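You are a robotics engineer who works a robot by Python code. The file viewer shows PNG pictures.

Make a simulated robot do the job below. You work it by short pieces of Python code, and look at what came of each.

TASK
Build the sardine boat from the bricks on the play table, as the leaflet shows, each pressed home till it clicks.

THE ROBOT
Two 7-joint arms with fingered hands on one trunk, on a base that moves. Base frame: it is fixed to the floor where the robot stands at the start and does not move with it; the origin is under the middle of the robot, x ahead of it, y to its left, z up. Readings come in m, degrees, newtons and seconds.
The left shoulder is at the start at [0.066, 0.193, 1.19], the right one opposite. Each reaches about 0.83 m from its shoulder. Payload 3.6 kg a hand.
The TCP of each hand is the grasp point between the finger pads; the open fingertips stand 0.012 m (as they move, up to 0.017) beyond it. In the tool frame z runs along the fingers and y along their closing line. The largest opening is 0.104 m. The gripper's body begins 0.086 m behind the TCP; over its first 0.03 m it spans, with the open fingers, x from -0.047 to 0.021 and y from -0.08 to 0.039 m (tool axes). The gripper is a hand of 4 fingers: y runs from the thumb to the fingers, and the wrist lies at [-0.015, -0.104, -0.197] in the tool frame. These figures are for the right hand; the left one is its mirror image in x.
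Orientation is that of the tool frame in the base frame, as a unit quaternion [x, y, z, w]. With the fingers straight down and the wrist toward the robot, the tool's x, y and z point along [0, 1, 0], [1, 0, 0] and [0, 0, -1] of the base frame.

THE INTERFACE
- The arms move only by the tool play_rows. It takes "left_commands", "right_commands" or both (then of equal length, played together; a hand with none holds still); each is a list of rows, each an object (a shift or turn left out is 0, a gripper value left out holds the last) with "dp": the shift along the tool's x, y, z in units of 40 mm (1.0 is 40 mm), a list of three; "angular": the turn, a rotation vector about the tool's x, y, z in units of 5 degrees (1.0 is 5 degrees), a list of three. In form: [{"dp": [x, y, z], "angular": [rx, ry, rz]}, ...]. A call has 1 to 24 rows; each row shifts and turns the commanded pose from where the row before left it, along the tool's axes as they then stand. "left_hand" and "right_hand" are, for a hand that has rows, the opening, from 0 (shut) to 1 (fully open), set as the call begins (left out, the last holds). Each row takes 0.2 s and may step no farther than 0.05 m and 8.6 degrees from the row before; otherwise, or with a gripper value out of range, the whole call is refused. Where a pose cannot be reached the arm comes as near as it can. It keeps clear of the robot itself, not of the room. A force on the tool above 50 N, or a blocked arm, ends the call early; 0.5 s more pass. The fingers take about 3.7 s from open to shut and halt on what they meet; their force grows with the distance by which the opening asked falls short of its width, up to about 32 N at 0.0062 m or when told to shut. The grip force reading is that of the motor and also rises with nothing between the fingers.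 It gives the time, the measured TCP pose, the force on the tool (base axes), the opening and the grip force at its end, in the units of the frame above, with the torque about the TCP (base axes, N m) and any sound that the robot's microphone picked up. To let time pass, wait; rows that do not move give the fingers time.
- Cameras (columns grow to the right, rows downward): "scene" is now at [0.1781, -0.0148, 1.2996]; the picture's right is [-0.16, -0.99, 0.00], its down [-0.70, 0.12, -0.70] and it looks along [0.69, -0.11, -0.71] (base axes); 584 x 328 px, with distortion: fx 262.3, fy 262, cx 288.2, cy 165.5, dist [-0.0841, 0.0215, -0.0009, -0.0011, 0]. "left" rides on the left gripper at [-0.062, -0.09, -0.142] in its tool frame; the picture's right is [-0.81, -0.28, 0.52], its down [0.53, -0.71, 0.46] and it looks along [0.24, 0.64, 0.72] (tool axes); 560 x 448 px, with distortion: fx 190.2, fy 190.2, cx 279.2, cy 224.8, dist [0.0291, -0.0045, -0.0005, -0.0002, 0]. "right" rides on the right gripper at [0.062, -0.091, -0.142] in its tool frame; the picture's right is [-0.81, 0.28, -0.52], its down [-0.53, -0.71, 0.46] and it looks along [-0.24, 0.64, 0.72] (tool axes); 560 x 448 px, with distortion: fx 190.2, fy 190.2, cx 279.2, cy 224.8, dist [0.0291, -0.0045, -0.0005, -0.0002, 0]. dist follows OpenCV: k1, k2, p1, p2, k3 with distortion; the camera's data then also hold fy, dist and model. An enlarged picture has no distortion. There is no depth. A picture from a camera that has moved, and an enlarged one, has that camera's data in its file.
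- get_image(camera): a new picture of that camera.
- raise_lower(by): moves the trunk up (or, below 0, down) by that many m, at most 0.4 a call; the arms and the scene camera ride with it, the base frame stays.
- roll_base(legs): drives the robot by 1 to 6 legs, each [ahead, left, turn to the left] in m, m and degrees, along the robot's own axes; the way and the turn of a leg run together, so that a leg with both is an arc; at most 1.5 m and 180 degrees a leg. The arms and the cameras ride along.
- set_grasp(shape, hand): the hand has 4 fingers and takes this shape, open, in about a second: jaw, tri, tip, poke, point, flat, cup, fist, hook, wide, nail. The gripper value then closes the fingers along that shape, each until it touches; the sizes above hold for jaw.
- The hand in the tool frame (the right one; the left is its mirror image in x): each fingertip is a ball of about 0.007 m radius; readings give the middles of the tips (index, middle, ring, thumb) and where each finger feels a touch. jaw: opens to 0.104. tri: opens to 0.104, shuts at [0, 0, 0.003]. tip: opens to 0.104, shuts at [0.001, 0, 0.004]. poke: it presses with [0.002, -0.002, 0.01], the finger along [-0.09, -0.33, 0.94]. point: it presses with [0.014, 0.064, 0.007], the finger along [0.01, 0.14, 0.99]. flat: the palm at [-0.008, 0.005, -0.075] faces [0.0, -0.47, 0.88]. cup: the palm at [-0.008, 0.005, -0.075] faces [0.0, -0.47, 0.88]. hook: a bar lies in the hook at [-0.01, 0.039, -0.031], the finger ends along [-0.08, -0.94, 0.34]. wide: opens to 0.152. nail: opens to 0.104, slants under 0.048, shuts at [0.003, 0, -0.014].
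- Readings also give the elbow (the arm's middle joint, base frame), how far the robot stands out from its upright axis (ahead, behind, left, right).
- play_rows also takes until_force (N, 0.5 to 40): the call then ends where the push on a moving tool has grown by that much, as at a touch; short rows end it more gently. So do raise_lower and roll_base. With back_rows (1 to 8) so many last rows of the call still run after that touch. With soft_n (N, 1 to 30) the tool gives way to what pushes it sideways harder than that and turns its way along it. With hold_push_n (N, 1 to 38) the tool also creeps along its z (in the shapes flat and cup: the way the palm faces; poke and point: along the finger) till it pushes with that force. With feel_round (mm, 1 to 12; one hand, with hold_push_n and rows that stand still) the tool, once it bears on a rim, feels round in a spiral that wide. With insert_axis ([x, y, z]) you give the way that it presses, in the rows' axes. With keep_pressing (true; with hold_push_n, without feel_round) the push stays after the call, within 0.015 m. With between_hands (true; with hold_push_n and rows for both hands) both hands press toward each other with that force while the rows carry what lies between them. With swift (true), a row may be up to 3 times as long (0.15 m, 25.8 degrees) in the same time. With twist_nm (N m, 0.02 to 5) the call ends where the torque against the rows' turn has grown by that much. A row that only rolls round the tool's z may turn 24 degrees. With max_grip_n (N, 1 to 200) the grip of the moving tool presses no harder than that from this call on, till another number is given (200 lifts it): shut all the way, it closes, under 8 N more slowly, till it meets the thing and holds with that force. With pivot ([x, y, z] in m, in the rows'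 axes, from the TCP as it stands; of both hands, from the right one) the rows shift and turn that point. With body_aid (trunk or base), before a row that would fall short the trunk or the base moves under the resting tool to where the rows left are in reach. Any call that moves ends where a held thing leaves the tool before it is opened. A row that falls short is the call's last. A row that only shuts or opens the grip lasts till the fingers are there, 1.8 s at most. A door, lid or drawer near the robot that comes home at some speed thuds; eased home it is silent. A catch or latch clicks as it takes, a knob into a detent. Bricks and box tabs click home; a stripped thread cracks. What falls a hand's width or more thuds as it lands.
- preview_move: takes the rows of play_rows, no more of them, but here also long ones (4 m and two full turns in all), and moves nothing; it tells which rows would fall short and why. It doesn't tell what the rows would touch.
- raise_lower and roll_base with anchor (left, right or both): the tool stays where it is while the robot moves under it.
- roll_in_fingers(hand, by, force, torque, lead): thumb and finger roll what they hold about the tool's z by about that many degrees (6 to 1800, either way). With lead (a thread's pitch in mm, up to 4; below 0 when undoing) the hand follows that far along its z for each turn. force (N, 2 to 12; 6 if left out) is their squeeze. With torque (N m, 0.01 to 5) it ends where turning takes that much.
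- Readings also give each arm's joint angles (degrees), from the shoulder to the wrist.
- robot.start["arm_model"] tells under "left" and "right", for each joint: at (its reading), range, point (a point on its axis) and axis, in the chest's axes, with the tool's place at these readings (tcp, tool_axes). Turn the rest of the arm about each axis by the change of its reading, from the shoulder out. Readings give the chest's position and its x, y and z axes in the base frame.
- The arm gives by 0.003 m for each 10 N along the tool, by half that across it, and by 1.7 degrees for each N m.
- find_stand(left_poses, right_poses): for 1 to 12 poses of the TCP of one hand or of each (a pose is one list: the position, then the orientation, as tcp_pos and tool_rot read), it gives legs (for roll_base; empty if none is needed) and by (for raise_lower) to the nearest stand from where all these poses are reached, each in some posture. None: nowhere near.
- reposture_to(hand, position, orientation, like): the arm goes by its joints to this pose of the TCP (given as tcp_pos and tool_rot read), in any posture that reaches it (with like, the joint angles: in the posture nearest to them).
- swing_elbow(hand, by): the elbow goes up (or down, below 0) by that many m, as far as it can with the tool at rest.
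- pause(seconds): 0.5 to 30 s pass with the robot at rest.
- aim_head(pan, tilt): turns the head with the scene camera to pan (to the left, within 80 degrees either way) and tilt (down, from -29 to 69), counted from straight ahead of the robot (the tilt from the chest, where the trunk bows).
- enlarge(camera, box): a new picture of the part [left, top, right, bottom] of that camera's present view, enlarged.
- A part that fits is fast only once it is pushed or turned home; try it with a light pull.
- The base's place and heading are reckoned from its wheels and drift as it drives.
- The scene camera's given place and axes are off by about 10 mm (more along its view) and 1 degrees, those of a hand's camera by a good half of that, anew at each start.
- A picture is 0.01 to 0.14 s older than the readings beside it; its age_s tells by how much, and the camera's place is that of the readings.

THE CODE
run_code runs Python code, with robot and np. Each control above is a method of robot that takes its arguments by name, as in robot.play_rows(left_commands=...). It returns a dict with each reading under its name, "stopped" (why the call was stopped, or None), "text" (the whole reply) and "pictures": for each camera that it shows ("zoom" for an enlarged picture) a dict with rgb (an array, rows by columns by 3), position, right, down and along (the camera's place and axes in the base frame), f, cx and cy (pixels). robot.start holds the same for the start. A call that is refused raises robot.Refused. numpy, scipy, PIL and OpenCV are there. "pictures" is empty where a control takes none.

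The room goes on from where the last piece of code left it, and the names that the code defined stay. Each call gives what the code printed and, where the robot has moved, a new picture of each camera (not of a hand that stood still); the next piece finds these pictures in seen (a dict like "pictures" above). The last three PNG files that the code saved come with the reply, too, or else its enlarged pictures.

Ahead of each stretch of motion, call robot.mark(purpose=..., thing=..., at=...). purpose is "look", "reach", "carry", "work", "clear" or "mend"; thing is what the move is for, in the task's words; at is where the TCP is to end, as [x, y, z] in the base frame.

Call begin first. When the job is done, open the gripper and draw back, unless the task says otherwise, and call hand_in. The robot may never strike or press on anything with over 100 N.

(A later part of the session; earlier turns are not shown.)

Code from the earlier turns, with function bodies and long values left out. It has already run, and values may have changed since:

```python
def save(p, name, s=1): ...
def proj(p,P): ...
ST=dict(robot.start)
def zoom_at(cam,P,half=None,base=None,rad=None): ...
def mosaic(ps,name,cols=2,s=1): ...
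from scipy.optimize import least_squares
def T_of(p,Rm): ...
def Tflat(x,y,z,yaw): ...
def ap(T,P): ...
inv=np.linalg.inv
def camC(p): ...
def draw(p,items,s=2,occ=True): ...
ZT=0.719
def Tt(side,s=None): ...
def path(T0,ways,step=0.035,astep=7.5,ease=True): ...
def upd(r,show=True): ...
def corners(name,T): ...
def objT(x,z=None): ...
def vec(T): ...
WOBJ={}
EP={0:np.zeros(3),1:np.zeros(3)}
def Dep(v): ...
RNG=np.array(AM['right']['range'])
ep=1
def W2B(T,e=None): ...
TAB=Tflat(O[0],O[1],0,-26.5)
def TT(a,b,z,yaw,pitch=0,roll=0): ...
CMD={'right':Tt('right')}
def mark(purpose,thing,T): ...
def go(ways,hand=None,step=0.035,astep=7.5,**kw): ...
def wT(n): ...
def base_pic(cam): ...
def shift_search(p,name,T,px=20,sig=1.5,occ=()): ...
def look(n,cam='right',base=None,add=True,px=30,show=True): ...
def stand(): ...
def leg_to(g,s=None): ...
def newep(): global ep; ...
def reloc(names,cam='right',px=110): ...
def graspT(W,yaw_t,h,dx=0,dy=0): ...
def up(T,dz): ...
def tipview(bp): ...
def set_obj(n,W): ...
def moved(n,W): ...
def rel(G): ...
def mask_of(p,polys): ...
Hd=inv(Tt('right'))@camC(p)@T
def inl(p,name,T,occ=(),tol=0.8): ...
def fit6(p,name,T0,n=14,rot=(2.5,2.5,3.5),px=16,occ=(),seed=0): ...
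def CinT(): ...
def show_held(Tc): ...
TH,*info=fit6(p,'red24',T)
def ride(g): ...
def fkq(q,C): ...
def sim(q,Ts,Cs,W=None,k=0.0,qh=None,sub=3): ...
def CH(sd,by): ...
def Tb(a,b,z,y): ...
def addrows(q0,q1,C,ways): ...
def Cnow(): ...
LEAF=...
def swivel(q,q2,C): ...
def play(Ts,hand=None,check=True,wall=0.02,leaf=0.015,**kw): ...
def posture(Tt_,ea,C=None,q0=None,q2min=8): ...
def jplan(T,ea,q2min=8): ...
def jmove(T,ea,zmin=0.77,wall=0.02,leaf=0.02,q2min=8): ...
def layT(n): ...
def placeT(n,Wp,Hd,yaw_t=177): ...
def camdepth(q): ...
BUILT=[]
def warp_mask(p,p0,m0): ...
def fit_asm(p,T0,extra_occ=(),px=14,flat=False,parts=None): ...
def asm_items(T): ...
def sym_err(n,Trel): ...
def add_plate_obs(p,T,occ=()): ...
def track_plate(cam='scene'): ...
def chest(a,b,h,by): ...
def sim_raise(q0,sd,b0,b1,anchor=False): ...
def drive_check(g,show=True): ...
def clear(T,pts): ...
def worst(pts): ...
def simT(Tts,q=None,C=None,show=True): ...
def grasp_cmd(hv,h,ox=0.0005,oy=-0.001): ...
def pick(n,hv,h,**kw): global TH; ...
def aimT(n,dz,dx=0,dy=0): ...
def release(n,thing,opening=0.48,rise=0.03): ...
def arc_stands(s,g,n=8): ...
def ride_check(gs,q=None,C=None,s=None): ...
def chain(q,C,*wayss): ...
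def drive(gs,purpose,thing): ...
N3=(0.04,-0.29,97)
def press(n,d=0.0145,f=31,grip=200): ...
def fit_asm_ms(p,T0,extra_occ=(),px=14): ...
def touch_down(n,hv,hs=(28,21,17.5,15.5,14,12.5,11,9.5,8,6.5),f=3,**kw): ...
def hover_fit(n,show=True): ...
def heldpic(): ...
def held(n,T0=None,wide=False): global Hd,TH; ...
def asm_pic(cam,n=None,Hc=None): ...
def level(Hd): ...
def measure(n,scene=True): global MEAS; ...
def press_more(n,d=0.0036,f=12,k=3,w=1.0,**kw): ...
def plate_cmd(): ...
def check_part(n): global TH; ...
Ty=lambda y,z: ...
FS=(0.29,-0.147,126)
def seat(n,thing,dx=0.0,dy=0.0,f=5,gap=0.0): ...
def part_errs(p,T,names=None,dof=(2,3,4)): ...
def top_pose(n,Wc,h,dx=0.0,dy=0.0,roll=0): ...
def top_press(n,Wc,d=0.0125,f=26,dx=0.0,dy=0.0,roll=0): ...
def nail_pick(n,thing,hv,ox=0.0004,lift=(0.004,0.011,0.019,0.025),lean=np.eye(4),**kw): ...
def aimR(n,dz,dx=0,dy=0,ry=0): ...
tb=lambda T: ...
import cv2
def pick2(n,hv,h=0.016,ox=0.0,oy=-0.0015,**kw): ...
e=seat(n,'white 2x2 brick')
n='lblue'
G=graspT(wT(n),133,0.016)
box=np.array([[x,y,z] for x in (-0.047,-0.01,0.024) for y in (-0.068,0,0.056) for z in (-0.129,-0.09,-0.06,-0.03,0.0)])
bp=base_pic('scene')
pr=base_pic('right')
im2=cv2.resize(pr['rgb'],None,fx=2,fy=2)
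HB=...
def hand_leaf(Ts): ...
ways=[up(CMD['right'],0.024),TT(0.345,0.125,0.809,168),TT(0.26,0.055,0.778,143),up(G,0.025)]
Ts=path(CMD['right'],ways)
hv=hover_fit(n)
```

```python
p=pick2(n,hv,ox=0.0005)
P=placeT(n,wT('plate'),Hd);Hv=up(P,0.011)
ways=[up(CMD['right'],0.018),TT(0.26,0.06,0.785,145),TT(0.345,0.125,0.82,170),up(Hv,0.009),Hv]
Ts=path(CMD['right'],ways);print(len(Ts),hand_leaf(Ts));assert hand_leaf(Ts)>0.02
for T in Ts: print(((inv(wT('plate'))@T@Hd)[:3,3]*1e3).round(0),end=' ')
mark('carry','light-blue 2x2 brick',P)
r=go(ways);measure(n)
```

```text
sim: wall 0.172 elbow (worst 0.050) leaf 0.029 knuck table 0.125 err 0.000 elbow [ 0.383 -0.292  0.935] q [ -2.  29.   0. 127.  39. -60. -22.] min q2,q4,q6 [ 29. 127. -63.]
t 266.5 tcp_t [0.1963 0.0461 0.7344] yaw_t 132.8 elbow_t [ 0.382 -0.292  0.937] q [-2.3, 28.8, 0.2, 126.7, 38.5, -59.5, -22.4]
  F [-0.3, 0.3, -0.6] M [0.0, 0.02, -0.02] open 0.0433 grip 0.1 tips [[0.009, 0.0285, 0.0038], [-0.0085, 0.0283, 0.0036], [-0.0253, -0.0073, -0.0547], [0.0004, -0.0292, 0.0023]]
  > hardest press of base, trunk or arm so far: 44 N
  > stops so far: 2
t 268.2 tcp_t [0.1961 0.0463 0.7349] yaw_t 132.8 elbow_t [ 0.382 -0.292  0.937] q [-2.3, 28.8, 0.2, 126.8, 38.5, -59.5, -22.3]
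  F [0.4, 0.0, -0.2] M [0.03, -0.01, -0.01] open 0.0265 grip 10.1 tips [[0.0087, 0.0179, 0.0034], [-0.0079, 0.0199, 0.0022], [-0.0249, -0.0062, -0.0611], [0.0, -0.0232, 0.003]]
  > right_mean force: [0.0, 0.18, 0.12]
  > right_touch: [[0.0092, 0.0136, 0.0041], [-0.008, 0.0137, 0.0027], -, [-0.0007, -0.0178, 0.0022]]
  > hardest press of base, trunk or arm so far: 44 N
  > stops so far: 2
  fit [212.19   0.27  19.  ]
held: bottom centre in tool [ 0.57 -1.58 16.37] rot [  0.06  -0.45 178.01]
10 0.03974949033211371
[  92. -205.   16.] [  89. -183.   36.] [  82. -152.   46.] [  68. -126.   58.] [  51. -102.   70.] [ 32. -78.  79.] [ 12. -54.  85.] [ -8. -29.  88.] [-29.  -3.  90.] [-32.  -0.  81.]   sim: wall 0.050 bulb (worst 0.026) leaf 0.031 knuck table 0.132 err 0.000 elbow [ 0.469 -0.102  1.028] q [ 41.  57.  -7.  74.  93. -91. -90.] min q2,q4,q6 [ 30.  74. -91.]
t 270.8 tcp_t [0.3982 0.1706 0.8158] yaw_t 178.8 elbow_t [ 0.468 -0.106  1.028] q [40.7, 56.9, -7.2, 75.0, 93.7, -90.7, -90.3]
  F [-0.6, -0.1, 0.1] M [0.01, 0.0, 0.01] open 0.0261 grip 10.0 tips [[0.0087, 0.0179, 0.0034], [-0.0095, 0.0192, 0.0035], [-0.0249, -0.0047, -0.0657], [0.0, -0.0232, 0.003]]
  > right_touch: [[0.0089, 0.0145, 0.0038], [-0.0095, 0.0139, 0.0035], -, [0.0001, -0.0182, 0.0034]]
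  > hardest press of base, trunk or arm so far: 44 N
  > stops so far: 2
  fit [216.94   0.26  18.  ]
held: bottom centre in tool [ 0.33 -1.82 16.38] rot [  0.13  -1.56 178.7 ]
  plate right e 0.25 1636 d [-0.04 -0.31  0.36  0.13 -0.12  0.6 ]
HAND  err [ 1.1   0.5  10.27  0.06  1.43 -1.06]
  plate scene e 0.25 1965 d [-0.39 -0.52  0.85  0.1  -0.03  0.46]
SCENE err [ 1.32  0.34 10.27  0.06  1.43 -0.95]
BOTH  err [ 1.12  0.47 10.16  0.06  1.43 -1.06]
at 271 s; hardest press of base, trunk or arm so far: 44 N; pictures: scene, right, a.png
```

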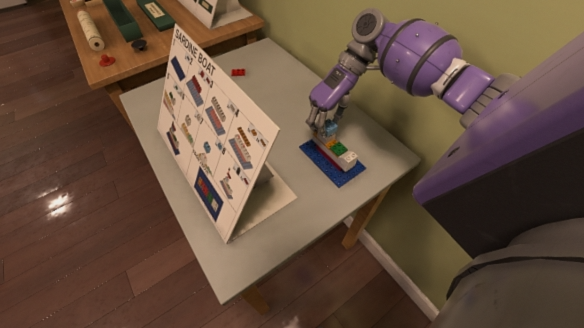

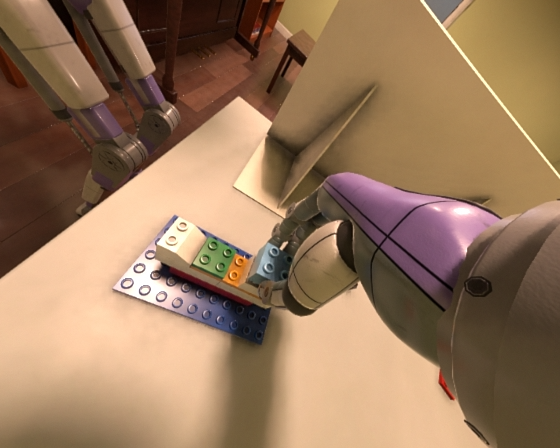

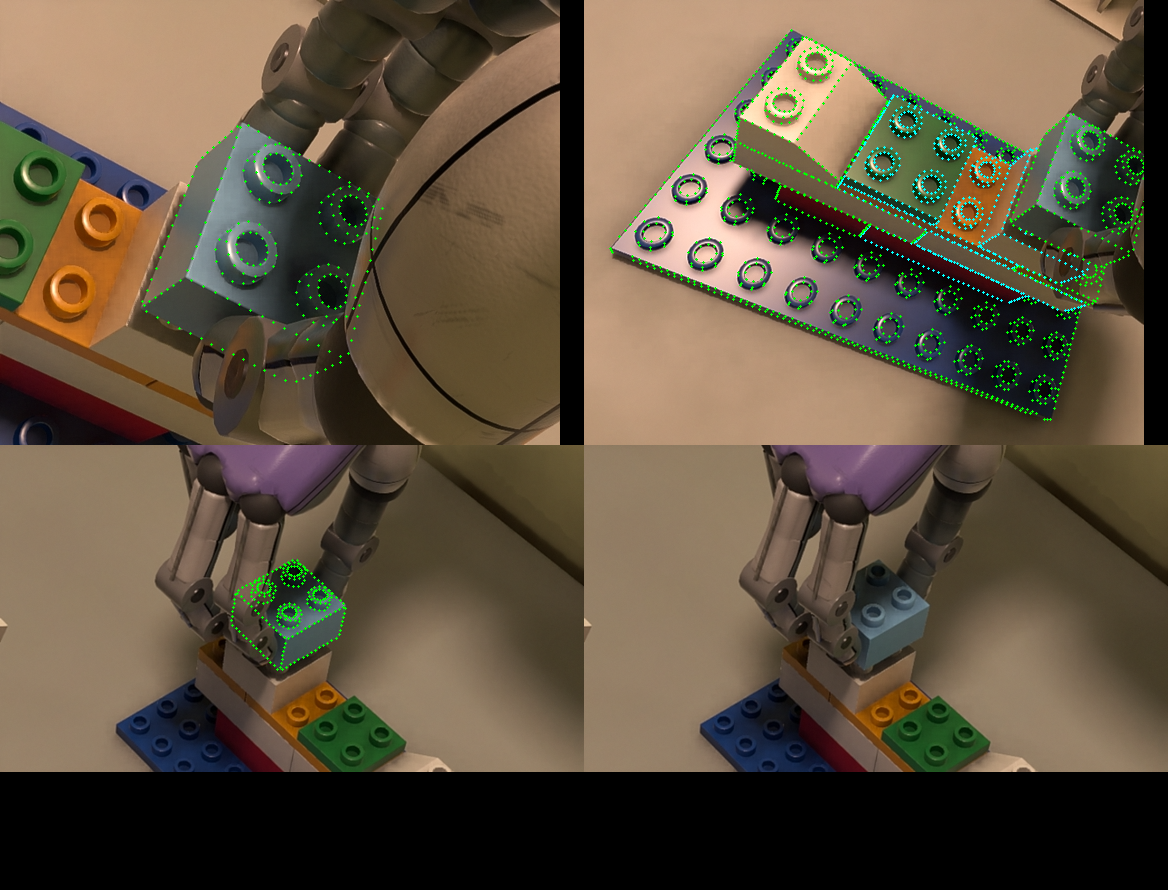

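```python
e=seat(n,'light-blue 2x2 brick')
if abs(e[0])<0.6 and abs(e[1])<0.7 and e[2]<3.8 and np.abs(e[3:5]).max()<2: r=press(n,d=0.012,f=27)
```

```text
t 272.2 tcp_t [0.3985 0.1729 0.8093] yaw_t 179.7 elbow_t [ 0.462 -0.094  1.025] q [43.6, 55.6, -9.4, 71.7, 92.6, -92.2, -91.6]
  F [0.1, 0.0, 2.6] M [0.02, 0.01, 0.02] open 0.0262 grip 9.9 tips [[0.0087, 0.0179, 0.0034], [-0.0095, 0.0192, 0.0035], [-0.0249, -0.0047, -0.0657], [0.0, -0.0232, 0.003]]
  > right_touch: [[0.0085, 0.0137, 0.0033], [-0.0093, 0.0133, 0.0035], -, [0.0005, -0.0182, 0.0032]]
  > hardest press of base, trunk or arm so far: 44 N
  > stops so far: 2
  fit [191.94   0.28  19.  ]
held: bottom centre in tool [ 0.9  -2.   15.87] rot [  0.16  -0.35 178.01]
  plate right e 0.25 1547 d [-0.76 -0.52  0.51  0.13  0.02  0.46]
HAND  err [ 0.31  0.19  3.57 -0.06 -1.16  0.49]
  plate scene e 0.25 1959 d [-0.8  -0.5   1.07  0.13 -0.04  0.39]
SCENE err [ 0.46 -0.28  3.57 -0.06 -1.16 -0.03]
BOTH  err [ 0.23  0.05  3.3  -0.06 -1.16  0.49]
t 274.2 tcp_t [0.398  0.1733 0.8048] yaw_t 179.8 elbow_t [ 0.459 -0.093  1.024] q [44.0, 55.0, -9.7, 70.4, 92.3, -92.1, -92.8]
  F [-1.6, -3.3, 19.1] M [0.01, -0.02, 0.06] open 0.021 grip 32.3 tips [[0.007, 0.0183, 0.0033], [-0.0099, 0.0179, 0.0026], [-0.0249, -0.0047, -0.0657], [-0.0002, -0.0215, 0.0022]]
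  > right_touch: [[0.0071, 0.0142, 0.0035], [-0.0095, 0.0137, 0.0029], -, [0.0007, -0.0185, 0.0025]]
  > heard: click
  > hardest press of base, trunk or arm so far: 44 N
  > stops so far: 2
  fit [209.08   0.26  18.  ]
held: bottom centre in tool [ 0.14 -1.69 15.05] rot [  0.1   -1.47 178.98]
  plate right e 0.25 1526 d [-0.26 -0.1  -0.04  0.15 -0.12  0.49]
HAND  err [-0.3  -0.02 -0.16 -0.24  0.23 -0.34]
  plate scene e 0.25 1958 d [-0.78 -0.58  1.03  0.13 -0.06  0.37]
SCENE err [-0.3   0.   -0.16 -0.23  0.23 -0.08]
BOTH  err [-0.3  -0.01 -0.14 -0.24  0.23 -0.34]
at 274 s; hardest press of base, trunk or arm so far: 44 N; pictures: scene, right, a.png
```

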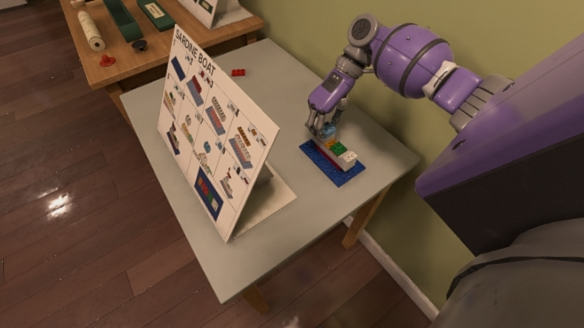

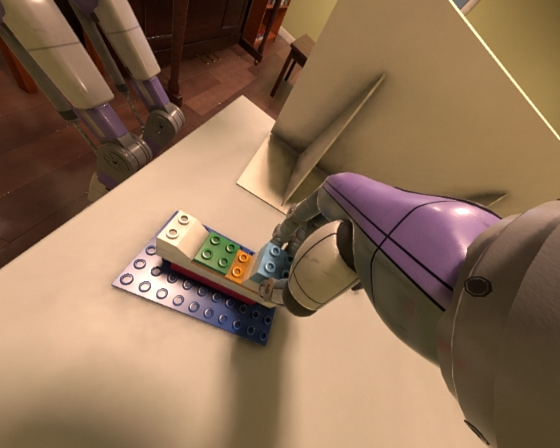

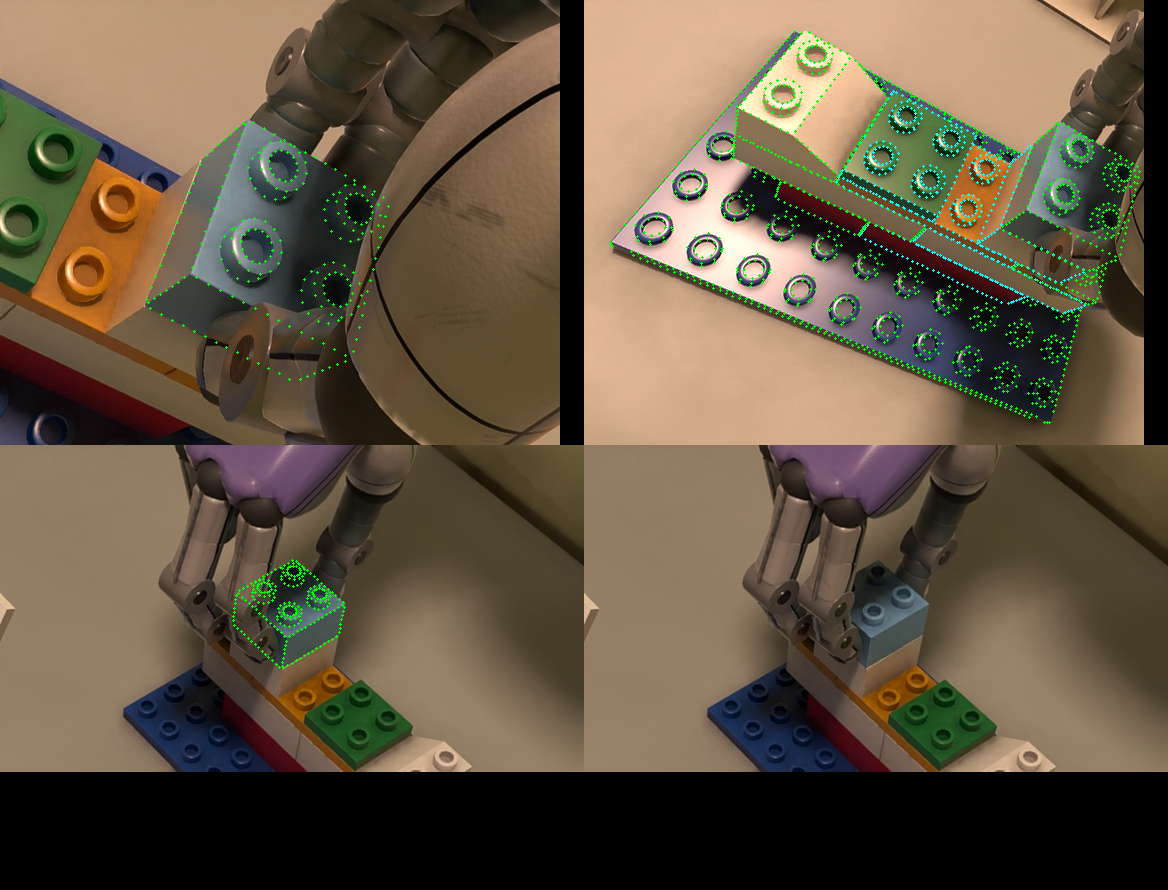

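```python
r=release('lblue','light-blue 2x2 brick',0.47)
track_plate()
print(stand(),N3,FS)
for k in ('red23','black'): print(k,tb(wT(k))[:3,3])
```

```text
t 276.8 tcp_t [0.398  0.1724 0.8045] yaw_t 179.9 elbow_t [ 0.464 -0.094  1.024] q [43.5, 55.3, -9.4, 71.3, 92.4, -92.0, -92.3]
  F [0.2, 0.6, -0.2] M [0.01, -0.01, 0.01] open 0.0486 grip 0.0 tips [[0.0081, 0.0324, 0.0037], [-0.0093, 0.031, 0.0041], [-0.0253, -0.007, -0.0558], [-0.0001, -0.0338, 0.0035]]
  > right_mean force: [-0.06, 0.22, 0.53]
  > hardest press of base, trunk or arm so far: 44 N
  > stops so far: 2
  plate scene e 0.25 2048 d [-1.04 -1.07  1.04  0.15 -0.05 -0.15]
[ 0.0336 -0.2908 97.0606] (0.04, -0.29, 97) (0.29, -0.147, 126)
red23 [0.3794 0.6079 0.7186]
black [0.3125 0.351  0.7186]
at 277 s; hardest press of base, trunk or arm so far: 44 N; pictures: scene, right, 945_zoom.png
```

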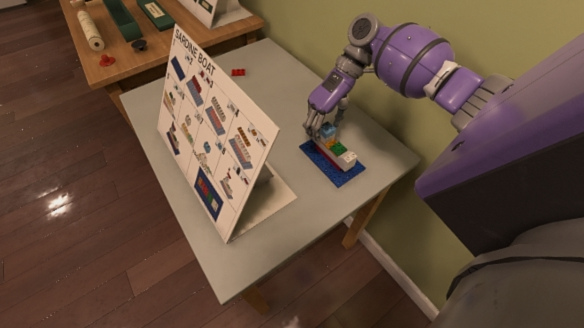

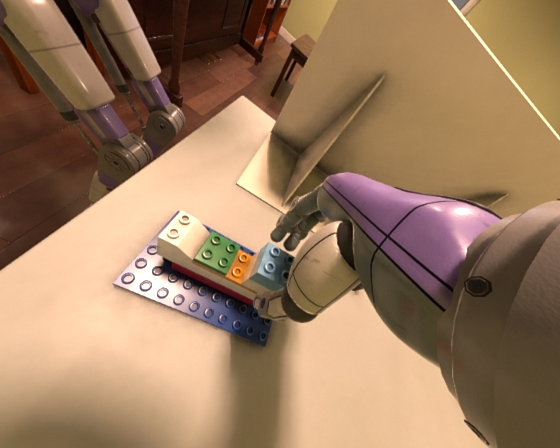

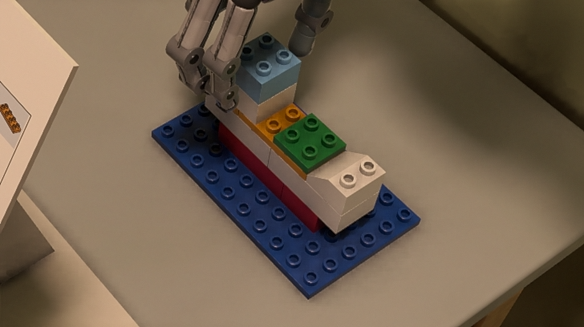

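```python
def boat_pts(extra=()):
    Wp=tb(wT('plate'));return np.concatenate([corners(k,Wp@layT(k)) for k in list(BUILT)+list(extra)])
def boat_clear(T,pts,B=None):
    B=boat_pts() if B is None else B;el=pts[3];wr=pts[5];f=pts[4]
    S=[('elbow',el,.063),('bulb',f+(wr-f)*.4,.072),('fore',f,.071),('wrist',wr,.055),('cuff',ap(T,[-.015,-.05,-.125]),.04),('cam',ap(T,[.062,-.091,-.142]),.028)]
    return min((round(np.linalg.norm(B-p,axis=1).min()-r,3),n) for n,p,r in S)
q=ST['right_joint angles'];C=Cnow();cur=tb(CMD['right']);VIA=(0.17,-0.25,111)
G=tb(graspT(wT('red23'),58.5,-0.005));print(G[:3,3],RNG)
for E in (Tb(0.478,0.30,0.77,40),Tb(0.47,0.28,0.78,50),Tb(0.47,0.30,0.78,60),Tb(0.46,0.28,0.78,75)):
    print('E',E[:3,3])
    q1=chain(q,C,[up(cur,0.022),Tb(0.43,0.23,0.815,130),E]);print('  boat',boat_clear(*fkq(q1,C)[:2]))
    C2,w,l,lg,T=ride_check([VIA,FS],q1,C);print('  worst',worst(fkq(q1,C2)[1]),'boat',boat_clear(*fkq(q1,C2)[:2]))
    q2=chain(q1,C2,[up(G,0.035)],[G]);p_=fkq(q2,C2)[1];print('  sw',np.linalg.norm(p_[1]-p_[5]),boat_clear(*fkq(q2,C2)[:2]))
```

```text
[0.3794 0.6079 0.7136] [[ -66.  170.]
 [ -23.  147.]
 [-147.  147.]
 [   2.  144.]
 [-164.  164.]
 [-115.  115.]
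 [-172.  172.]]
E [0.478 0.3   0.77 ]
  sim: wall 0.041 bulb (worst 0.019) leaf 0.120 bulb table 0.155 err 0.000 elbow [ 0.385 -0.067  0.96 ] q [ 47.  35.  -2.  74.   5. -72.  52.] min q2,q4,q6 [ 35.  73. -94.]
  boat (np.float64(0.072), 'cuff')
  ride: wall 0.070 elbow leaf 0.087 cam leg 0.282 tcp [0.393 0.585 0.77 ] yaw 69
  worst 0.01401073516031287 boat (np.float64(0.105), 'elbow')
  sim: wall 0.094 elbow (worst 0.039) leaf 0.073 wrist table 0.153 err 0.000 elbow [0.441 0.242 0.971] q [ 57.  30.  -5.  57.  -4. -70.  61.] min q2,q4,q6 [ 30.  57. -71.]
  sim: wall 0.130 elbow (worst 0.089) leaf 0.088 wrist table 0.133 err 0.000 elbow [0.429 0.243 0.971] q [ 59.  28.  -6.  49.  -6. -63.  63.] min q2,q4,q6 [ 28.  49. -63.]
  sw 0.570601336679633 (np.float64(0.106), 'elbow')
E [0.47 0.28 0.78]
  sim: wall 0.041 bulb (worst 0.020) leaf 0.133 bulb table 0.159 err 0.000 elbow [ 0.406 -0.098  0.959] q [ 40.  39.   1.  83.  13. -71.  44.] min q2,q4,q6 [ 39.  73. -94.]
  boat (np.float64(0.068), 'cuff')
  ride: wall 0.037 elbow leaf 0.095 cam leg 0.282 tcp [0.396 0.564 0.78 ] yaw 79
  worst -0.017769435092744368 boat (np.float64(0.116), 'fore')
  sim: wall 0.050 elbow (worst -0.006) leaf 0.073 wrist table 0.152 err 0.000 elbow [0.44  0.242 0.971] q [ 57.  30.  -4.  57.  -4. -70.  61.] min q2,q4,q6 [ 30.  57. -71.]
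  sim: wall 0.130 elbow (worst 0.089) leaf 0.088 wrist table 0.133 err 0.000 elbow [0.429 0.243 0.971] q [ 59.  28.  -6.  49.  -6. -63.  63.] min q2,q4,q6 [ 28.  49. -63.]
  sw 0.5706013264226159 (np.float64(0.106), 'elbow')
E [0.47 0.3  0.78]
  sim: wall 0.041 bulb (worst 0.019) leaf 0.133 knuck table 0.167 err 0.000 elbow [ 0.412 -0.087  0.971] q [ 43.  41.  -2.  77.  20. -64.  34.] min q2,q4,q6 [ 41.  73. -94.]
  boat (np.float64(0.079), 'cuff')
  ride: wall 0.037 elbow leaf 0.100 cam leg 0.282 tcp [0.386 0.581 0.78 ] yaw 89
  worst -0.010822845005383719 boat (np.float64(0.129), 'elbow')
  sim: wall 0.044 elbow (worst -0.005) leaf 0.073 wrist table 0.154 err 0.000 elbow [0.441 0.242 0.971] q [ 57.  30.  -5.  57.  -4. -70.  61.] min q2,q4,q6 [ 30.  57. -70.]
  sim: wall 0.130 elbow (worst 0.089) leaf 0.088 wrist table 0.133 err 0.000 elbow [0.429 0.243 0.971] q [ 59.  28.  -6.  49.  -6. -63.  63.] min q2,q4,q6 [ 28.  49. -63.]
  sw 0.5706013394933038 (np.float64(0.106), 'elbow')
E [0.46 0.28 0.78]
  sim: wall 0.041 bulb (worst 0.019) leaf 0.133 knuck table 0.173 err 0.000 elbow [ 0.434 -0.114  0.978] q [ 36.  45.  -0.  82.  33. -59.  19.] min q2,q4,q6 [ 45.  73. -94.]
  boat (np.float64(0.071), 'cuff')
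  ride: wall 0.004 elbow leaf 0.123 cam leg 0.282 tcp [0.387 0.559 0.78 ] yaw 104
  worst -0.035559269386380155 boat (np.float64(0.143), 'fore')
  sim: wall 0.011 elbow (worst -0.031) leaf 0.073 wrist table 0.151 err 0.000 elbow [0.439 0.241 0.97 ] q [ 57.  29.  -4.  57.  -5. -70.  60.] min q2,q4,q6 [ 29.  57. -70.]
  sim: wall 0.132 elbow (worst 0.089) leaf 0.088 wrist table 0.132 err 0.000 elbow [0.427 0.242 0.97 ] q [ 59.  28.  -5.  49.  -6. -63.  62.] min q2,q4,q6 [ 28.  49. -63.]
  sw 0.5706012898149904 (np.float64(0.105), 'elbow')
at 277 s; hardest press of base, trunk or arm so far: 44 N; pictures: none, as the robot has not moved
```

```python
n='red23';Gw=graspT(wT(n),58.5,-0.005,dx=-0.007);G=tb(Gw)
S0=stand();D=Tflat(*FS[:2],0,FS[2])@inv(Tflat(*S0[:2],0,S0[2]))
E=inv(D)@up(G,0.048);E[:2,3]-=0.004*np.array([0.5,0.86]);print(E[:3,3],np.degrees(np.arctan2(E[1,1],E[0,1])))
w1=[up(cur,0.016),Tb(0.405,0.192,0.832,170)];w2=[Tb(0.44,0.25,0.812,110),E]
q1=chain(q,C,w1,w2);C2,w,l,lg,T=ride_check([VIA,FS],q1,C);print('  worst',worst(fkq(q1,C2)[1]),'boat',boat_clear(*fkq(q1,C2)[:2]))
out=sim(q,path(cur,w1)+path(w1[-1],w2),C);print(min(boat_clear(T,p) for _,T,p in out),len(path(w1[-1],w2)))
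B=boat_pts();print(min(np.linalg.norm(ap(T,HB)[:,None]-B[None],axis=2).min() for T in path(w1[-1],w2)))
assert worst(fkq(q1,C2)[1])>0.02
W_=W2B(TAB)
mark('reach','red 2x3 plate',Gw)
r=go([W_@w for w in w1],step=0.02)
r=upd(robot.set_grasp(shape='nail',hand='right'),False)
r=go([W_@w for w in w2],hand=0.41)
print('worst at FS',worst(fkq(ST['right_joint angles'],ride_check([VIA,FS])[0])[1]))
```

```text
[0.4786 0.3171 0.7616] 29.541397731115172
  sim: wall 0.046 bulb (worst 0.026) leaf 0.133 knuck table 0.222 err 0.000 elbow [ 0.47  -0.098  1.032] q [ 43.  57.  -6.  74.  93. -88. -83.] min q2,q4,q6 [ 56.  72. -93.]
  sim: wall 0.042 bulb (worst 0.020) leaf 0.103 bulb table 0.156 err 0.000 elbow [ 0.362 -0.035  0.967] q [ 55.  31.  -3.  63.  -3. -74.  60.] min q2,q4,q6 [ 31.  63. -86.]
  ride: wall 0.082 knuck leaf 0.076 wrist leg 0.282 tcp [0.385 0.6   0.762] yaw 58
  worst 0.051316154766075595 boat (np.float64(0.103), 'elbow')
(np.float64(0.069), 'bulb') 20
0.019166909652240986
  sim: wall 0.046 bulb (worst 0.026) leaf 0.130 knuck table 0.215 err 0.000 elbow [ 0.47  -0.098  1.032] q [ 43.  57.  -6.  74.  93. -88. -83.] min q2,q4,q6 [ 55.  71. -93.]
t 278.1 tcp_t [0.4037 0.1919 0.8329] yaw_t 170.0 elbow_t [ 0.467 -0.096  1.033] q [42.8, 56.9, -5.7, 74.1, 93.0, -88.3, -82.9]
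  F [1.0, 0.2, 0.2] M [-0.02, 0.03, -0.01] open 0.0484 grip 0.0 tips [[0.0092, 0.0312, 0.0042], [-0.0093, 0.031, 0.0041], [-0.0253, -0.007, -0.0558], [0.0002, -0.0318, 0.0029]]
  > hardest press of base, trunk or arm so far: 44 N
  > stops so far: 2
  sim: wall 0.042 bulb (worst 0.020) leaf 0.103 bulb table 0.155 err 0.000 elbow [ 0.361 -0.035  0.967] q [ 55.  31.  -3.  63.  -3. -74.  60.] min q2,q4,q6 [ 31.  63. -86.]
t 283.6 tcp_t [0.4767 0.3181 0.7636] yaw_t 29.3 elbow_t [ 0.358 -0.036  0.966] q [54.2, 30.8, -2.5, 64.1, -3.1, -73.8, 60.2]
  F [-0.2, 0.2, 0.3] M [-0.01, 0.03, -0.02] open 0.0422 grip 0.0 tips [[0.0021, 0.0291, -0.0138], [-0.0087, -0.0026, -0.0475], [-0.0247, -0.0066, -0.0554], [0.0007, -0.0296, -0.0146]]
  > hardest press of base, trunk or arm so far: 44 N
  > stops so far: 2
  ride: wall 0.082 knuck leaf 0.076 wrist leg 0.282 tcp [0.385 0.599 0.762] yaw 58
worst at FS 0.04962600063109662
at 284 s; hardest press of base, trunk or arm so far: 44 N; pictures: scene, right
```

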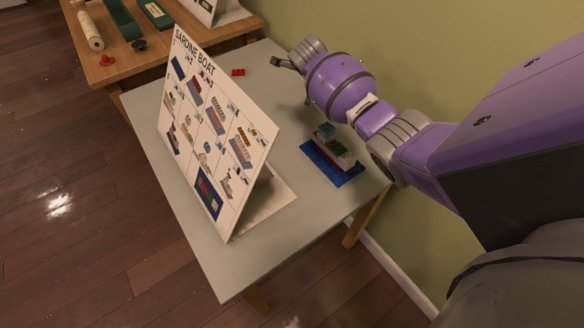

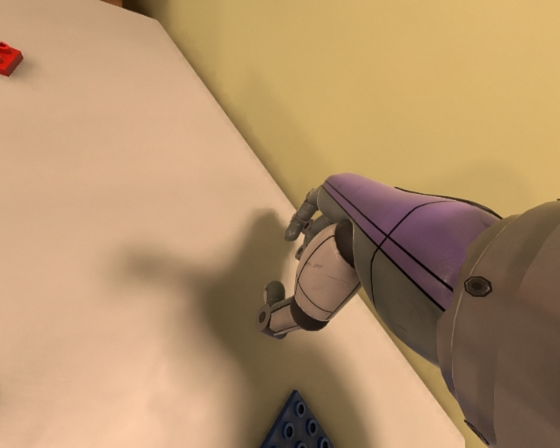

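```python
r=drive([VIA,FS],'reach','red 2x3 plate')
os_=reloc(['red23'],cam='right',px=110)
hv=hover_fit('red23')
```

```text
ride: wall 0.082 knuck leaf 0.076 wrist leg 0.282 tcp [0.385 0.599 0.762] yaw 58
t 287.2 tcp_t [0.385  0.598  0.7619] yaw_t 58.0 elbow_t [0.45  0.233 0.963] q [54.3, 30.8, -2.5, 63.9, -3.1, -73.6, 60.2]
  F [0.0, 0.4, -0.2] M [0.04, 0.02, -0.01] open 0.0422 grip 0.0 tips [[0.0021, 0.0291, -0.0138], [-0.0087, -0.0026, -0.0475], [-0.0247, -0.0066, -0.0554], [0.0007, -0.0296, -0.0146]]
  > hardest press of base, trunk or arm so far: 44 N
  > stops so far: 2
stand [  0.2909  -0.1532 125.2606]
red23 right d [ 0.56 -0.54 -0.75] dyaw -0.29 e 0.26 326
red23 right d [ 0.02  0.01 -0.8 ] dyaw 0.03 e 0.27 325
drift [ 3.6589 -7.8512 -2.4177] stand [  0.2935  -0.1534 125.5177]
red23 d [-0.04 -0.01 -0.73] dyaw 0.01 e 0.27 321 inl 360
held: bottom centre in tool [10.23  4.66 43.52] rot [ 0.22 -0.33 -0.2 ]
at 287 s; hardest press of base, trunk or arm so far: 44 N; pictures: scene, right, left, a.png
```

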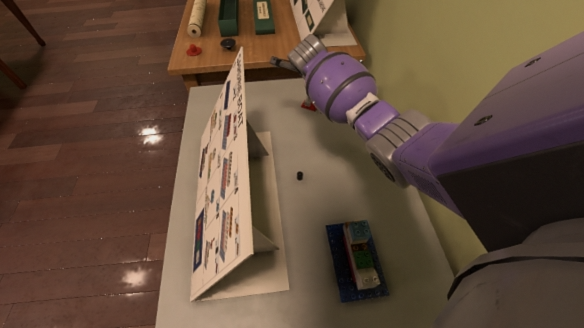

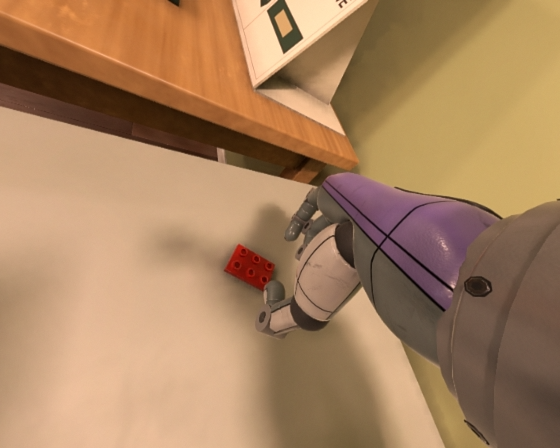

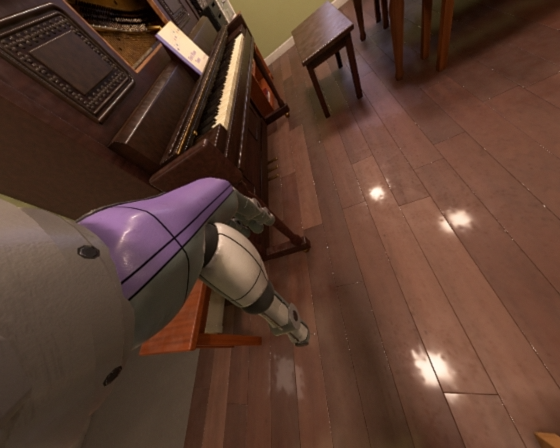

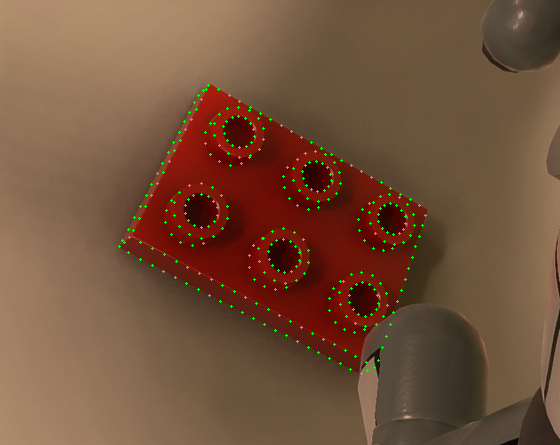

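```python
n='red23';ox=0.0045
hs=[33,24,15,8,3,0,-1.8,-3.4,-5,-6.5,-8,-9.2]
r=play([grasp_cmd(hv,h*1e-3,ox=ox,oy=-0.0006) for h in hs],until_force=3)
h2=hover_fit(n,show=False);H=CinT()@h2['T'];assert H[2,3]<-0.003 and abs(H[0,3]-ox)<0.003 and abs(H[1,3])<0.004
r=play([CMD['right']]*5,hand=0.0,check=False,max_grip_n=5,hold_push_n=3);held(n,h2['T'])
mark('carry','red 2x3 plate',up(CMD['right'],0.019))
r=play([up(CMD['right'],z) for z in (0.004,0.011,0.019)],check=False)
p=held(n);mosaic([draw(p,[(n,TH)],1),zoom_at('scene',corners(n,Tt('right')@Hd),base=base_pic('scene'))],'a.png')
```

```text
sim: wall 0.119 elbow (worst 0.068) leaf 0.075 wrist table 0.131 err 0.000 elbow [0.426 0.241 0.973] q [ 59.  28.  -5.  47.  -6. -61.  63.] min q2,q4,q6 [ 28.  47. -70.]
t 290.7 tcp_t [0.3829 0.6046 0.7135] yaw_t 58.4 elbow_t [0.429 0.241 0.97 ] q [58.4, 28.0, -4.7, 49.1, -6.5, -63.0, 62.6]
  F [-0.1, 0.4, 0.3] M [-0.02, -0.01, -0.03] open 0.0429 grip 0.0 tips [[0.0011, 0.0281, -0.0152], [-0.0087, -0.0026, -0.0475], [-0.0247, -0.0066, -0.0554], [0.001, -0.0299, -0.0147]]
  > right_touch: [[0.0052, 0.0251, -0.0057], -, -, -]
  > hardest press of base, trunk or arm so far: 44 N
  > stops so far: 2
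  > stopped in row 12 (right hand): the force on the tool changed by as much as was asked; the commanded pose now lies on the row's line, as far along as the tool got
red23 d [-2.02 -0.08  0.91] dyaw -0.08 e 0.29 265 inl 293
held: bottom centre in tool [ 4.49 -0.84 -5.17] rot [ 0.29  0.16 -0.11]
t 292.9 tcp_t [0.3825 0.6034 0.7132] yaw_t 58.4 elbow_t [0.428 0.241 0.967] q [58.2, 28.0, -4.7, 49.4, -6.5, -63.0, 62.7]
  F [-0.3, -0.6, 2.7] M [0.01, -0.02, -0.01] open 0.0261 grip 4.6 tips [[0.003, 0.0194, -0.0144], [-0.0091, -0.0039, -0.0563], [-0.0248, -0.0063, -0.0629], [0.0018, -0.0233, -0.0153]]
  > right_mean force: [-1.08, -1.12, 3.51]
  > right_touch: [[0.0016, 0.0143, -0.01], -, -, [0.0003, -0.0172, -0.0095]]
  > hardest press of base, trunk or arm so far: 44 N
  > stops so far: 2
  fit [262.23   0.26  18.  ]
held: bottom centre in tool [ 5.09 -1.1  -5.24] rot [ 0.43  0.19 -0.01]
t 294.0 tcp_t [0.3832 0.6031 0.7323] yaw_t 58.2 elbow_t [0.435 0.237 0.969] q [57.4, 28.8, -3.9, 54.0, -5.6, -66.9, 61.4]
  F [0.1, 0.5, -0.1] M [0.0, -0.06, -0.02] open 0.0256 grip 4.6 tips [[0.0034, 0.0204, -0.0131], [-0.0087, -0.0022, -0.0565], [-0.025, -0.005, -0.064], [0.002, -0.022, -0.0141]]
  > right_touch: [[0.0002, 0.0146, -0.0095], -, -, [-0.0002, -0.0168, -0.0092]]
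  > hardest press of base, trunk or arm so far: 44 N
  > stops so far: 2
  fit [269.51   0.31  18.  ]
held: bottom centre in tool [ 4.83 -0.89 -3.71] rot [ 0.69 -3.82  0.06]
at 294 s; hardest press of base, trunk or arm so far: 44 N; pictures: scene, right, a.png
```

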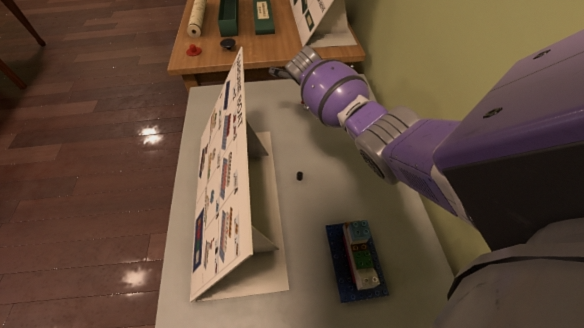

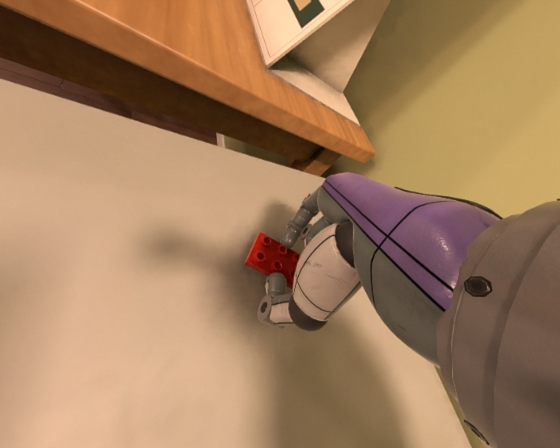

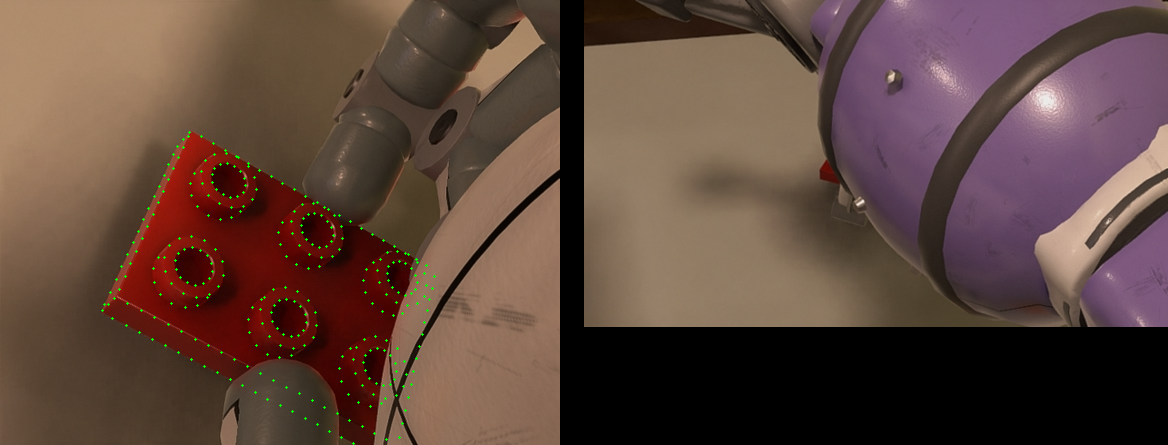

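```python
o=look('black','scene',add=False);save(draw(o['p'],[('black',o['T'])],1),'a.png')
asm_pic('scene')
q=ST['right_joint angles'];C=Cnow()
for S in ((0.04,-0.29,97),(0.045,-0.28,97)):
    C2,w,l,lg,T=ride_check([VIA,S])
    P=tb(placeT(n,wT('plate'),Hd));print(P[:3,3])
    q1=chain(q,C2,[Tb(0.455,0.275,0.785,85),Tb(0.415,0.215,0.82,150),up(P,0.018),up(P,0.011)],[P],[up(P,0.025)])
    for yw in (110,125,140):
        G=tb(T_of(wT('black')[:3,3]+[0,0,0.016],np.eye(3)));G=Tb(*G[:3,3],yw);Pb=tb(wT('plate')@layT('black'));Pb=Tb(*(Pb[:3,3]+[0,0,0.016]),170);print(' black yaw',yw,Pb[:3,3])
        q2=chain(q1,C2,[Tb(0.37,0.25,0.82,155),up(G,0.028)],[G],[up(G,0.03),Tb(0.37,0.24,0.845,155),up(Pb,0.015)],[Pb])
```

```text
black scene d [-0.06  0.49  0.24] dyaw -0.13 e 0.34 77
  plate scene e 0.25 2181 d [ 0.84 -1.22  0.97  0.05 -0.12  0.04]
  ride: wall 0.081 knuck leaf 0.082 wrist leg 0.287 tcp [0.48  0.334 0.731] yaw 30
[0.4002 0.1683 0.8041]
  sim: wall 0.040 bulb (worst 0.018) leaf 0.104 fore table 0.142 err 0.000 elbow [ 0.474 -0.089  1.031] q [ 43.  58. -10.  73.  96. -93. -90.] min q2,q4,q6 [ 30.  58. -93.]
  sim: wall 0.048 bulb (worst 0.029) leaf 0.130 knuck table 0.212 err 0.000 elbow [ 0.471 -0.088  1.027] q [ 43.  57. -11.  72.  95. -93. -92.] min q2,q4,q6 [ 57.  72. -93.]
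  sim: wall 0.045 bulb (worst 0.025) leaf 0.136 knuck table 0.231 err 0.000 elbow [ 0.477 -0.09   1.037] q [ 43.  59.  -9.  75.  97. -94. -89.] min q2,q4,q6 [ 59.  75. -94.]
 black yaw 110 [0.393  0.1796 0.8305]
  sim: wall 0.048 bulb (worst 0.027) leaf 0.076 knuck table 0.165 err 0.000 elbow [ 0.384 -0.03   0.976] q [ 55.  37. -18.  69.  49. -55. -15.] min q2,q4,q6 [ 37.  69. -92.]
  sim: wall 0.168 fore (worst 0.127) leaf 0.069 knuck table 0.146 err 0.000 elbow [ 0.375 -0.029  0.97 ] q [ 55.  35. -18.  64.  49. -51. -18.] min q2,q4,q6 [ 35.  64. -51.]
  sim: wall 0.042 fore (worst 0.020) leaf 0.073 knuck table 0.158 err 0.000 elbow [ 0.489 -0.113  1.042] q [ 35.  61.  -3.  84.  97. -85. -78.] min q2,q4,q6 [ 36.  67. -85.]
  sim: wall 0.044 fore (worst 0.022) leaf 0.131 knuck table 0.232 err 0.000 elbow [ 0.485 -0.113  1.036] q [ 34.  60.  -3.  82.  96. -84. -79.] min q2,q4,q6 [ 60.  82. -84.]
 black yaw 125 [0.393  0.1796 0.8305]
  sim: wall 0.048 bulb (worst 0.027) leaf 0.071 knuck table 0.170 err 0.000 elbow [ 0.382 -0.014  0.988] q [ 59.  37. -19.  61.  63. -58. -38.] min q2,q4,q6 [ 37.  61. -92.]
  sim: wall 0.163 fore (worst 0.126) leaf 0.065 knuck table 0.152 err 0.000 elbow [ 0.371 -0.01   0.983] q [ 60.  35. -19.  55.  63. -55. -43.] min q2,q4,q6 [ 35.  55. -55.]
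  sim: wall 0.042 fore (worst 0.020) leaf 0.068 knuck table 0.163 err 0.000 elbow [ 0.488 -0.113  1.041] q [ 34.  61.  -2.  84.  97. -85. -78.] min q2,q4,q6 [ 36.  58. -85.]
  sim: wall 0.045 fore (worst 0.022) leaf 0.131 knuck table 0.232 err 0.000 elbow [ 0.485 -0.113  1.035] q [ 34.  60.  -3.  82.  96. -84. -79.] min q2,q4,q6 [ 60.  82. -84.]
 black yaw 140 [0.393  0.1796 0.8305]
  sim: wall 0.047 bulb (worst 0.026) leaf 0.068 knuck table 0.177 err 0.000 elbow [0.371 0.011 1.005] q [ 66.  35. -20.  49.  71. -65. -61.] min q2,q4,q6 [ 35.  49. -92.]
  sim: wall 0.159 bulb (worst 0.137) leaf 0.062 knuck table 0.157 err 0.000 elbow [0.357 0.019 1.003] q [ 67.  32. -20.  41.  72. -62. -67.] min q2,q4,q6 [ 32.  41. -62.]
  sim: wall 0.042 fore (worst 0.020) leaf 0.066 knuck table 0.170 err 0.000 elbow [ 0.488 -0.113  1.041] q [ 34.  61.  -2.  84.  97. -85. -78.] min q2,q4,q6 [ 34.  46. -85.]
  sim: wall 0.045 fore (worst 0.022) leaf 0.131 knuck table 0.231 err 0.000 elbow [ 0.485 -0.113  1.035] q [ 34.  60.  -3.  82.  96. -84. -79.] min q2,q4,q6 [ 60.  82. -84.]
  ride: wall 0.076 knuck leaf 0.082 wrist leg 0.287 tcp [0.485 0.344 0.731] yaw 30
[0.4002 0.1683 0.8041]
  sim: wall 0.035 bulb (worst 0.012) leaf 0.107 fore table 0.142 err 0.000 elbow [ 0.484 -0.09   1.034] q [ 39.  59.  -9.  77.  97. -92. -89.] min q2,q4,q6 [ 30.  59. -92.]
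  sim: wall 0.043 bulb (worst 0.022) leaf 0.130 knuck table 0.213 err 0.000 elbow [ 0.481 -0.089  1.029] q [ 39.  58. -10.  75.  96. -91. -90.] min q2,q4,q6 [ 58.  75. -91.]
  sim: wall 0.040 fore (worst 0.019) leaf 0.136 knuck table 0.232 err 0.000 elbow [ 0.488 -0.091  1.039] q [ 39.  60.  -8.  79.  98. -92. -87.] min q2,q4,q6 [ 60.  79. -92.]
 black yaw 110 [0.393  0.1796 0.8305]
  sim: wall 0.043 fore (worst 0.021) leaf 0.076 knuck table 0.163 err 0.000 elbow [ 0.394 -0.029  0.973] q [ 52.  38. -18.  73.  48. -55. -12.] min q2,q4,q6 [ 38.  73. -91.]
  sim: wall 0.161 fore (worst 0.119) leaf 0.069 knuck table 0.145 err 0.000 elbow [ 0.385 -0.028  0.967] q [ 52.  36. -18.  68.  48. -51. -15.] min q2,q4,q6 [ 36.  68. -51.]
  sim: wall 0.035 fore (worst 0.015) leaf 0.073 knuck table 0.157 err 0.000 elbow [ 0.499 -0.113  1.046] q [ 31.  63.  -1.  87.  98. -83. -77.] min q2,q4,q6 [ 37.  71. -83.]
  sim: wall 0.037 fore (worst 0.016) leaf 0.131 knuck table 0.235 err 0.000 elbow [ 0.495 -0.113  1.04 ] q [ 31.  61.  -2.  86.  97. -82. -78.] min q2,q4,q6 [ 61.  86. -82.]
 black yaw 125 [0.393  0.1796 0.8305]
  sim: wall 0.042 fore (worst 0.020) leaf 0.071 knuck table 0.169 err 0.000 elbow [ 0.394 -0.014  0.984] q [ 57.  38. -19.  65.  62. -58. -35.] min q2,q4,q6 [ 38.  65. -90.]
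  sim: wall 0.155 fore (worst 0.117) leaf 0.065 knuck table 0.150 err 0.000 elbow [ 0.383 -0.012  0.979] q [ 57.  36. -19.  60.  63. -55. -40.] min q2,q4,q6 [ 36.  60. -55.]
  sim: wall 0.035 fore (worst 0.015) leaf 0.068 knuck table 0.161 err 0.000 elbow [ 0.499 -0.113  1.045] q [ 31.  62.  -1.  87.  98. -83. -77.] min q2,q4,q6 [ 37.  63. -83.]
  sim: wall 0.038 fore (worst 0.016) leaf 0.131 knuck table 0.235 err 0.000 elbow [ 0.495 -0.113  1.039] q [ 31.  61.  -2.  86.  97. -82. -78.] min q2,q4,q6 [ 61.  86. -82.]
 black yaw 140 [0.393  0.1796 0.8305]
  sim: wall 0.042 fore (worst 0.020) leaf 0.068 knuck table 0.175 err 0.000 elbow [0.384 0.009 0.998] q [ 63.  37. -20.  54.  72. -64. -58.] min q2,q4,q6 [ 37.  54. -91.]
  sim: wall 0.153 bulb (worst 0.125) leaf 0.062 knuck table 0.156 err 0.000 elbow [0.371 0.014 0.994] q [ 64.  34. -20.  47.  72. -62. -63.] min q2,q4,q6 [ 34.  47. -62.]
  sim: wall 0.035 fore (worst 0.015) leaf 0.066 knuck table 0.167 err 0.000 elbow [ 0.498 -0.113  1.045] q [ 31.  62.  -1.  87.  98. -83. -77.] min q2,q4,q6 [ 36.  52. -83.]
  sim: wall 0.038 fore (worst 0.016) leaf 0.131 knuck table 0.234 err 0.000 elbow [ 0.495 -0.113  1.038] q [ 31.  61.  -2.  86.  97. -82. -78.] min q2,q4,q6 [ 61.  86. -82.]
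at 294 s; hardest press of base, trunk or arm so far: 44 N; pictures: a.png
```

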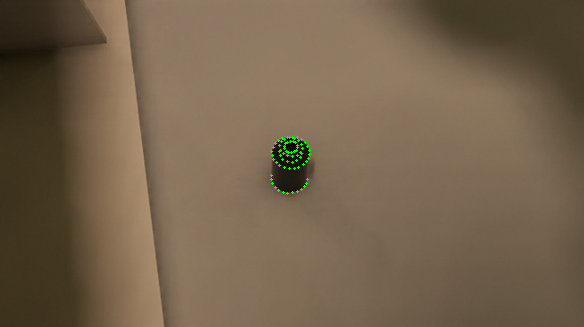

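```python
def reloc_asm(cam='scene'):
    p,T=asm_pic(cam);W=camC(p)@T;c=np.array(p['position']);W[:3,3]=c+(W[:3,3]-c)*(ZT-c[2])/(W[2,3]-c[2])
    W=Tflat(*W[:3,3],np.degrees(np.arctan2(W[1,0],W[0,0])))
    EP[ep]=least_squares(lambda v:vec(inv(W)@Dep(v)@objT(WOBJ['plate']))[[0,1,5]],EP[ep]).x;print('drift',EP[ep],'stand',stand());return p,T
mark('carry','red 2x3 plate',placeT(n,wT('plate'),Hd))
r=play([up(CMD['right'],0.01)])
r=drive([VIA,(0.036,-0.29,97)],'carry','red 2x3 plate')
p,T=reloc_asm();ph=held(n);mosaic([draw(ph,[(n,TH)],1),draw(p,asm_items(T),1)],'a.png')
```

```text
sim: wall 0.118 elbow (worst 0.067) leaf 0.078 wrist table 0.147 err 0.000 elbow [0.441 0.236 0.966] q [ 56.  29.  -3.  58.  -5. -69.  61.] min q2,q4,q6 [ 29.  58. -69.]
t 294.5 tcp_t [0.3819 0.6041 0.7419] yaw_t 58.4 elbow_t [0.44  0.238 0.967] q [56.9, 29.3, -3.5, 56.4, -5.1, -68.7, 60.7]
  F [0.1, 0.7, 0.1] M [-0.02, 0.0, 0.01] open 0.0256 grip 4.9 tips [[0.0034, 0.0204, -0.0131], [-0.0087, -0.0022, -0.0565], [-0.025, -0.005, -0.064], [0.002, -0.022, -0.0141]]
  > right_touch: [[0.0012, 0.0149, -0.0103], -, -, [0.0001, -0.0169, -0.0087]]
  > hardest press of base, trunk or arm so far: 44 N
  > stops so far: 2
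  ride: wall 0.084 knuck leaf 0.079 wrist leg 0.287 tcp [0.477 0.334 0.74 ] yaw 30
t 298.1 tcp_t [0.4757 0.3374 0.7416] yaw_t 30.2 elbow_t [ 0.35  -0.013  0.968] q [56.8, 29.3, -3.5, 56.5, -5.1, -68.8, 60.7]
  F [0.8, 0.8, 0.3] M [0.01, 0.01, -0.02] open 0.0253 grip 5.4 tips [[0.0034, 0.0204, -0.0131], [-0.0087, -0.0022, -0.0565], [-0.025, -0.005, -0.064], [0.002, -0.022, -0.0141]]
  > right_touch: [[0.0007, 0.0154, -0.0104], -, -, [-0.001, -0.0167, -0.0092]]
  > hardest press of base, trunk or arm so far: 44 N
  > stops so far: 2
stand [ 0.0422 -0.286  97.4177]
  plate scene e 0.25 2053 d [-3.47 -2.56  1.29  0.1  -0.11  0.41]
drift [ 4.0093 -3.4133 -2.0066] stand [ 0.041  -0.2875 97.0066]
  fit [270.64   0.26  18.  ]
held: bottom centre in tool [ 4.85 -1.02 -3.85] rot [ 0.88 -4.09  0.11]
at 298 s; hardest press of base, trunk or arm so far: 44 N; pictures: scene, right, left, a.png
```

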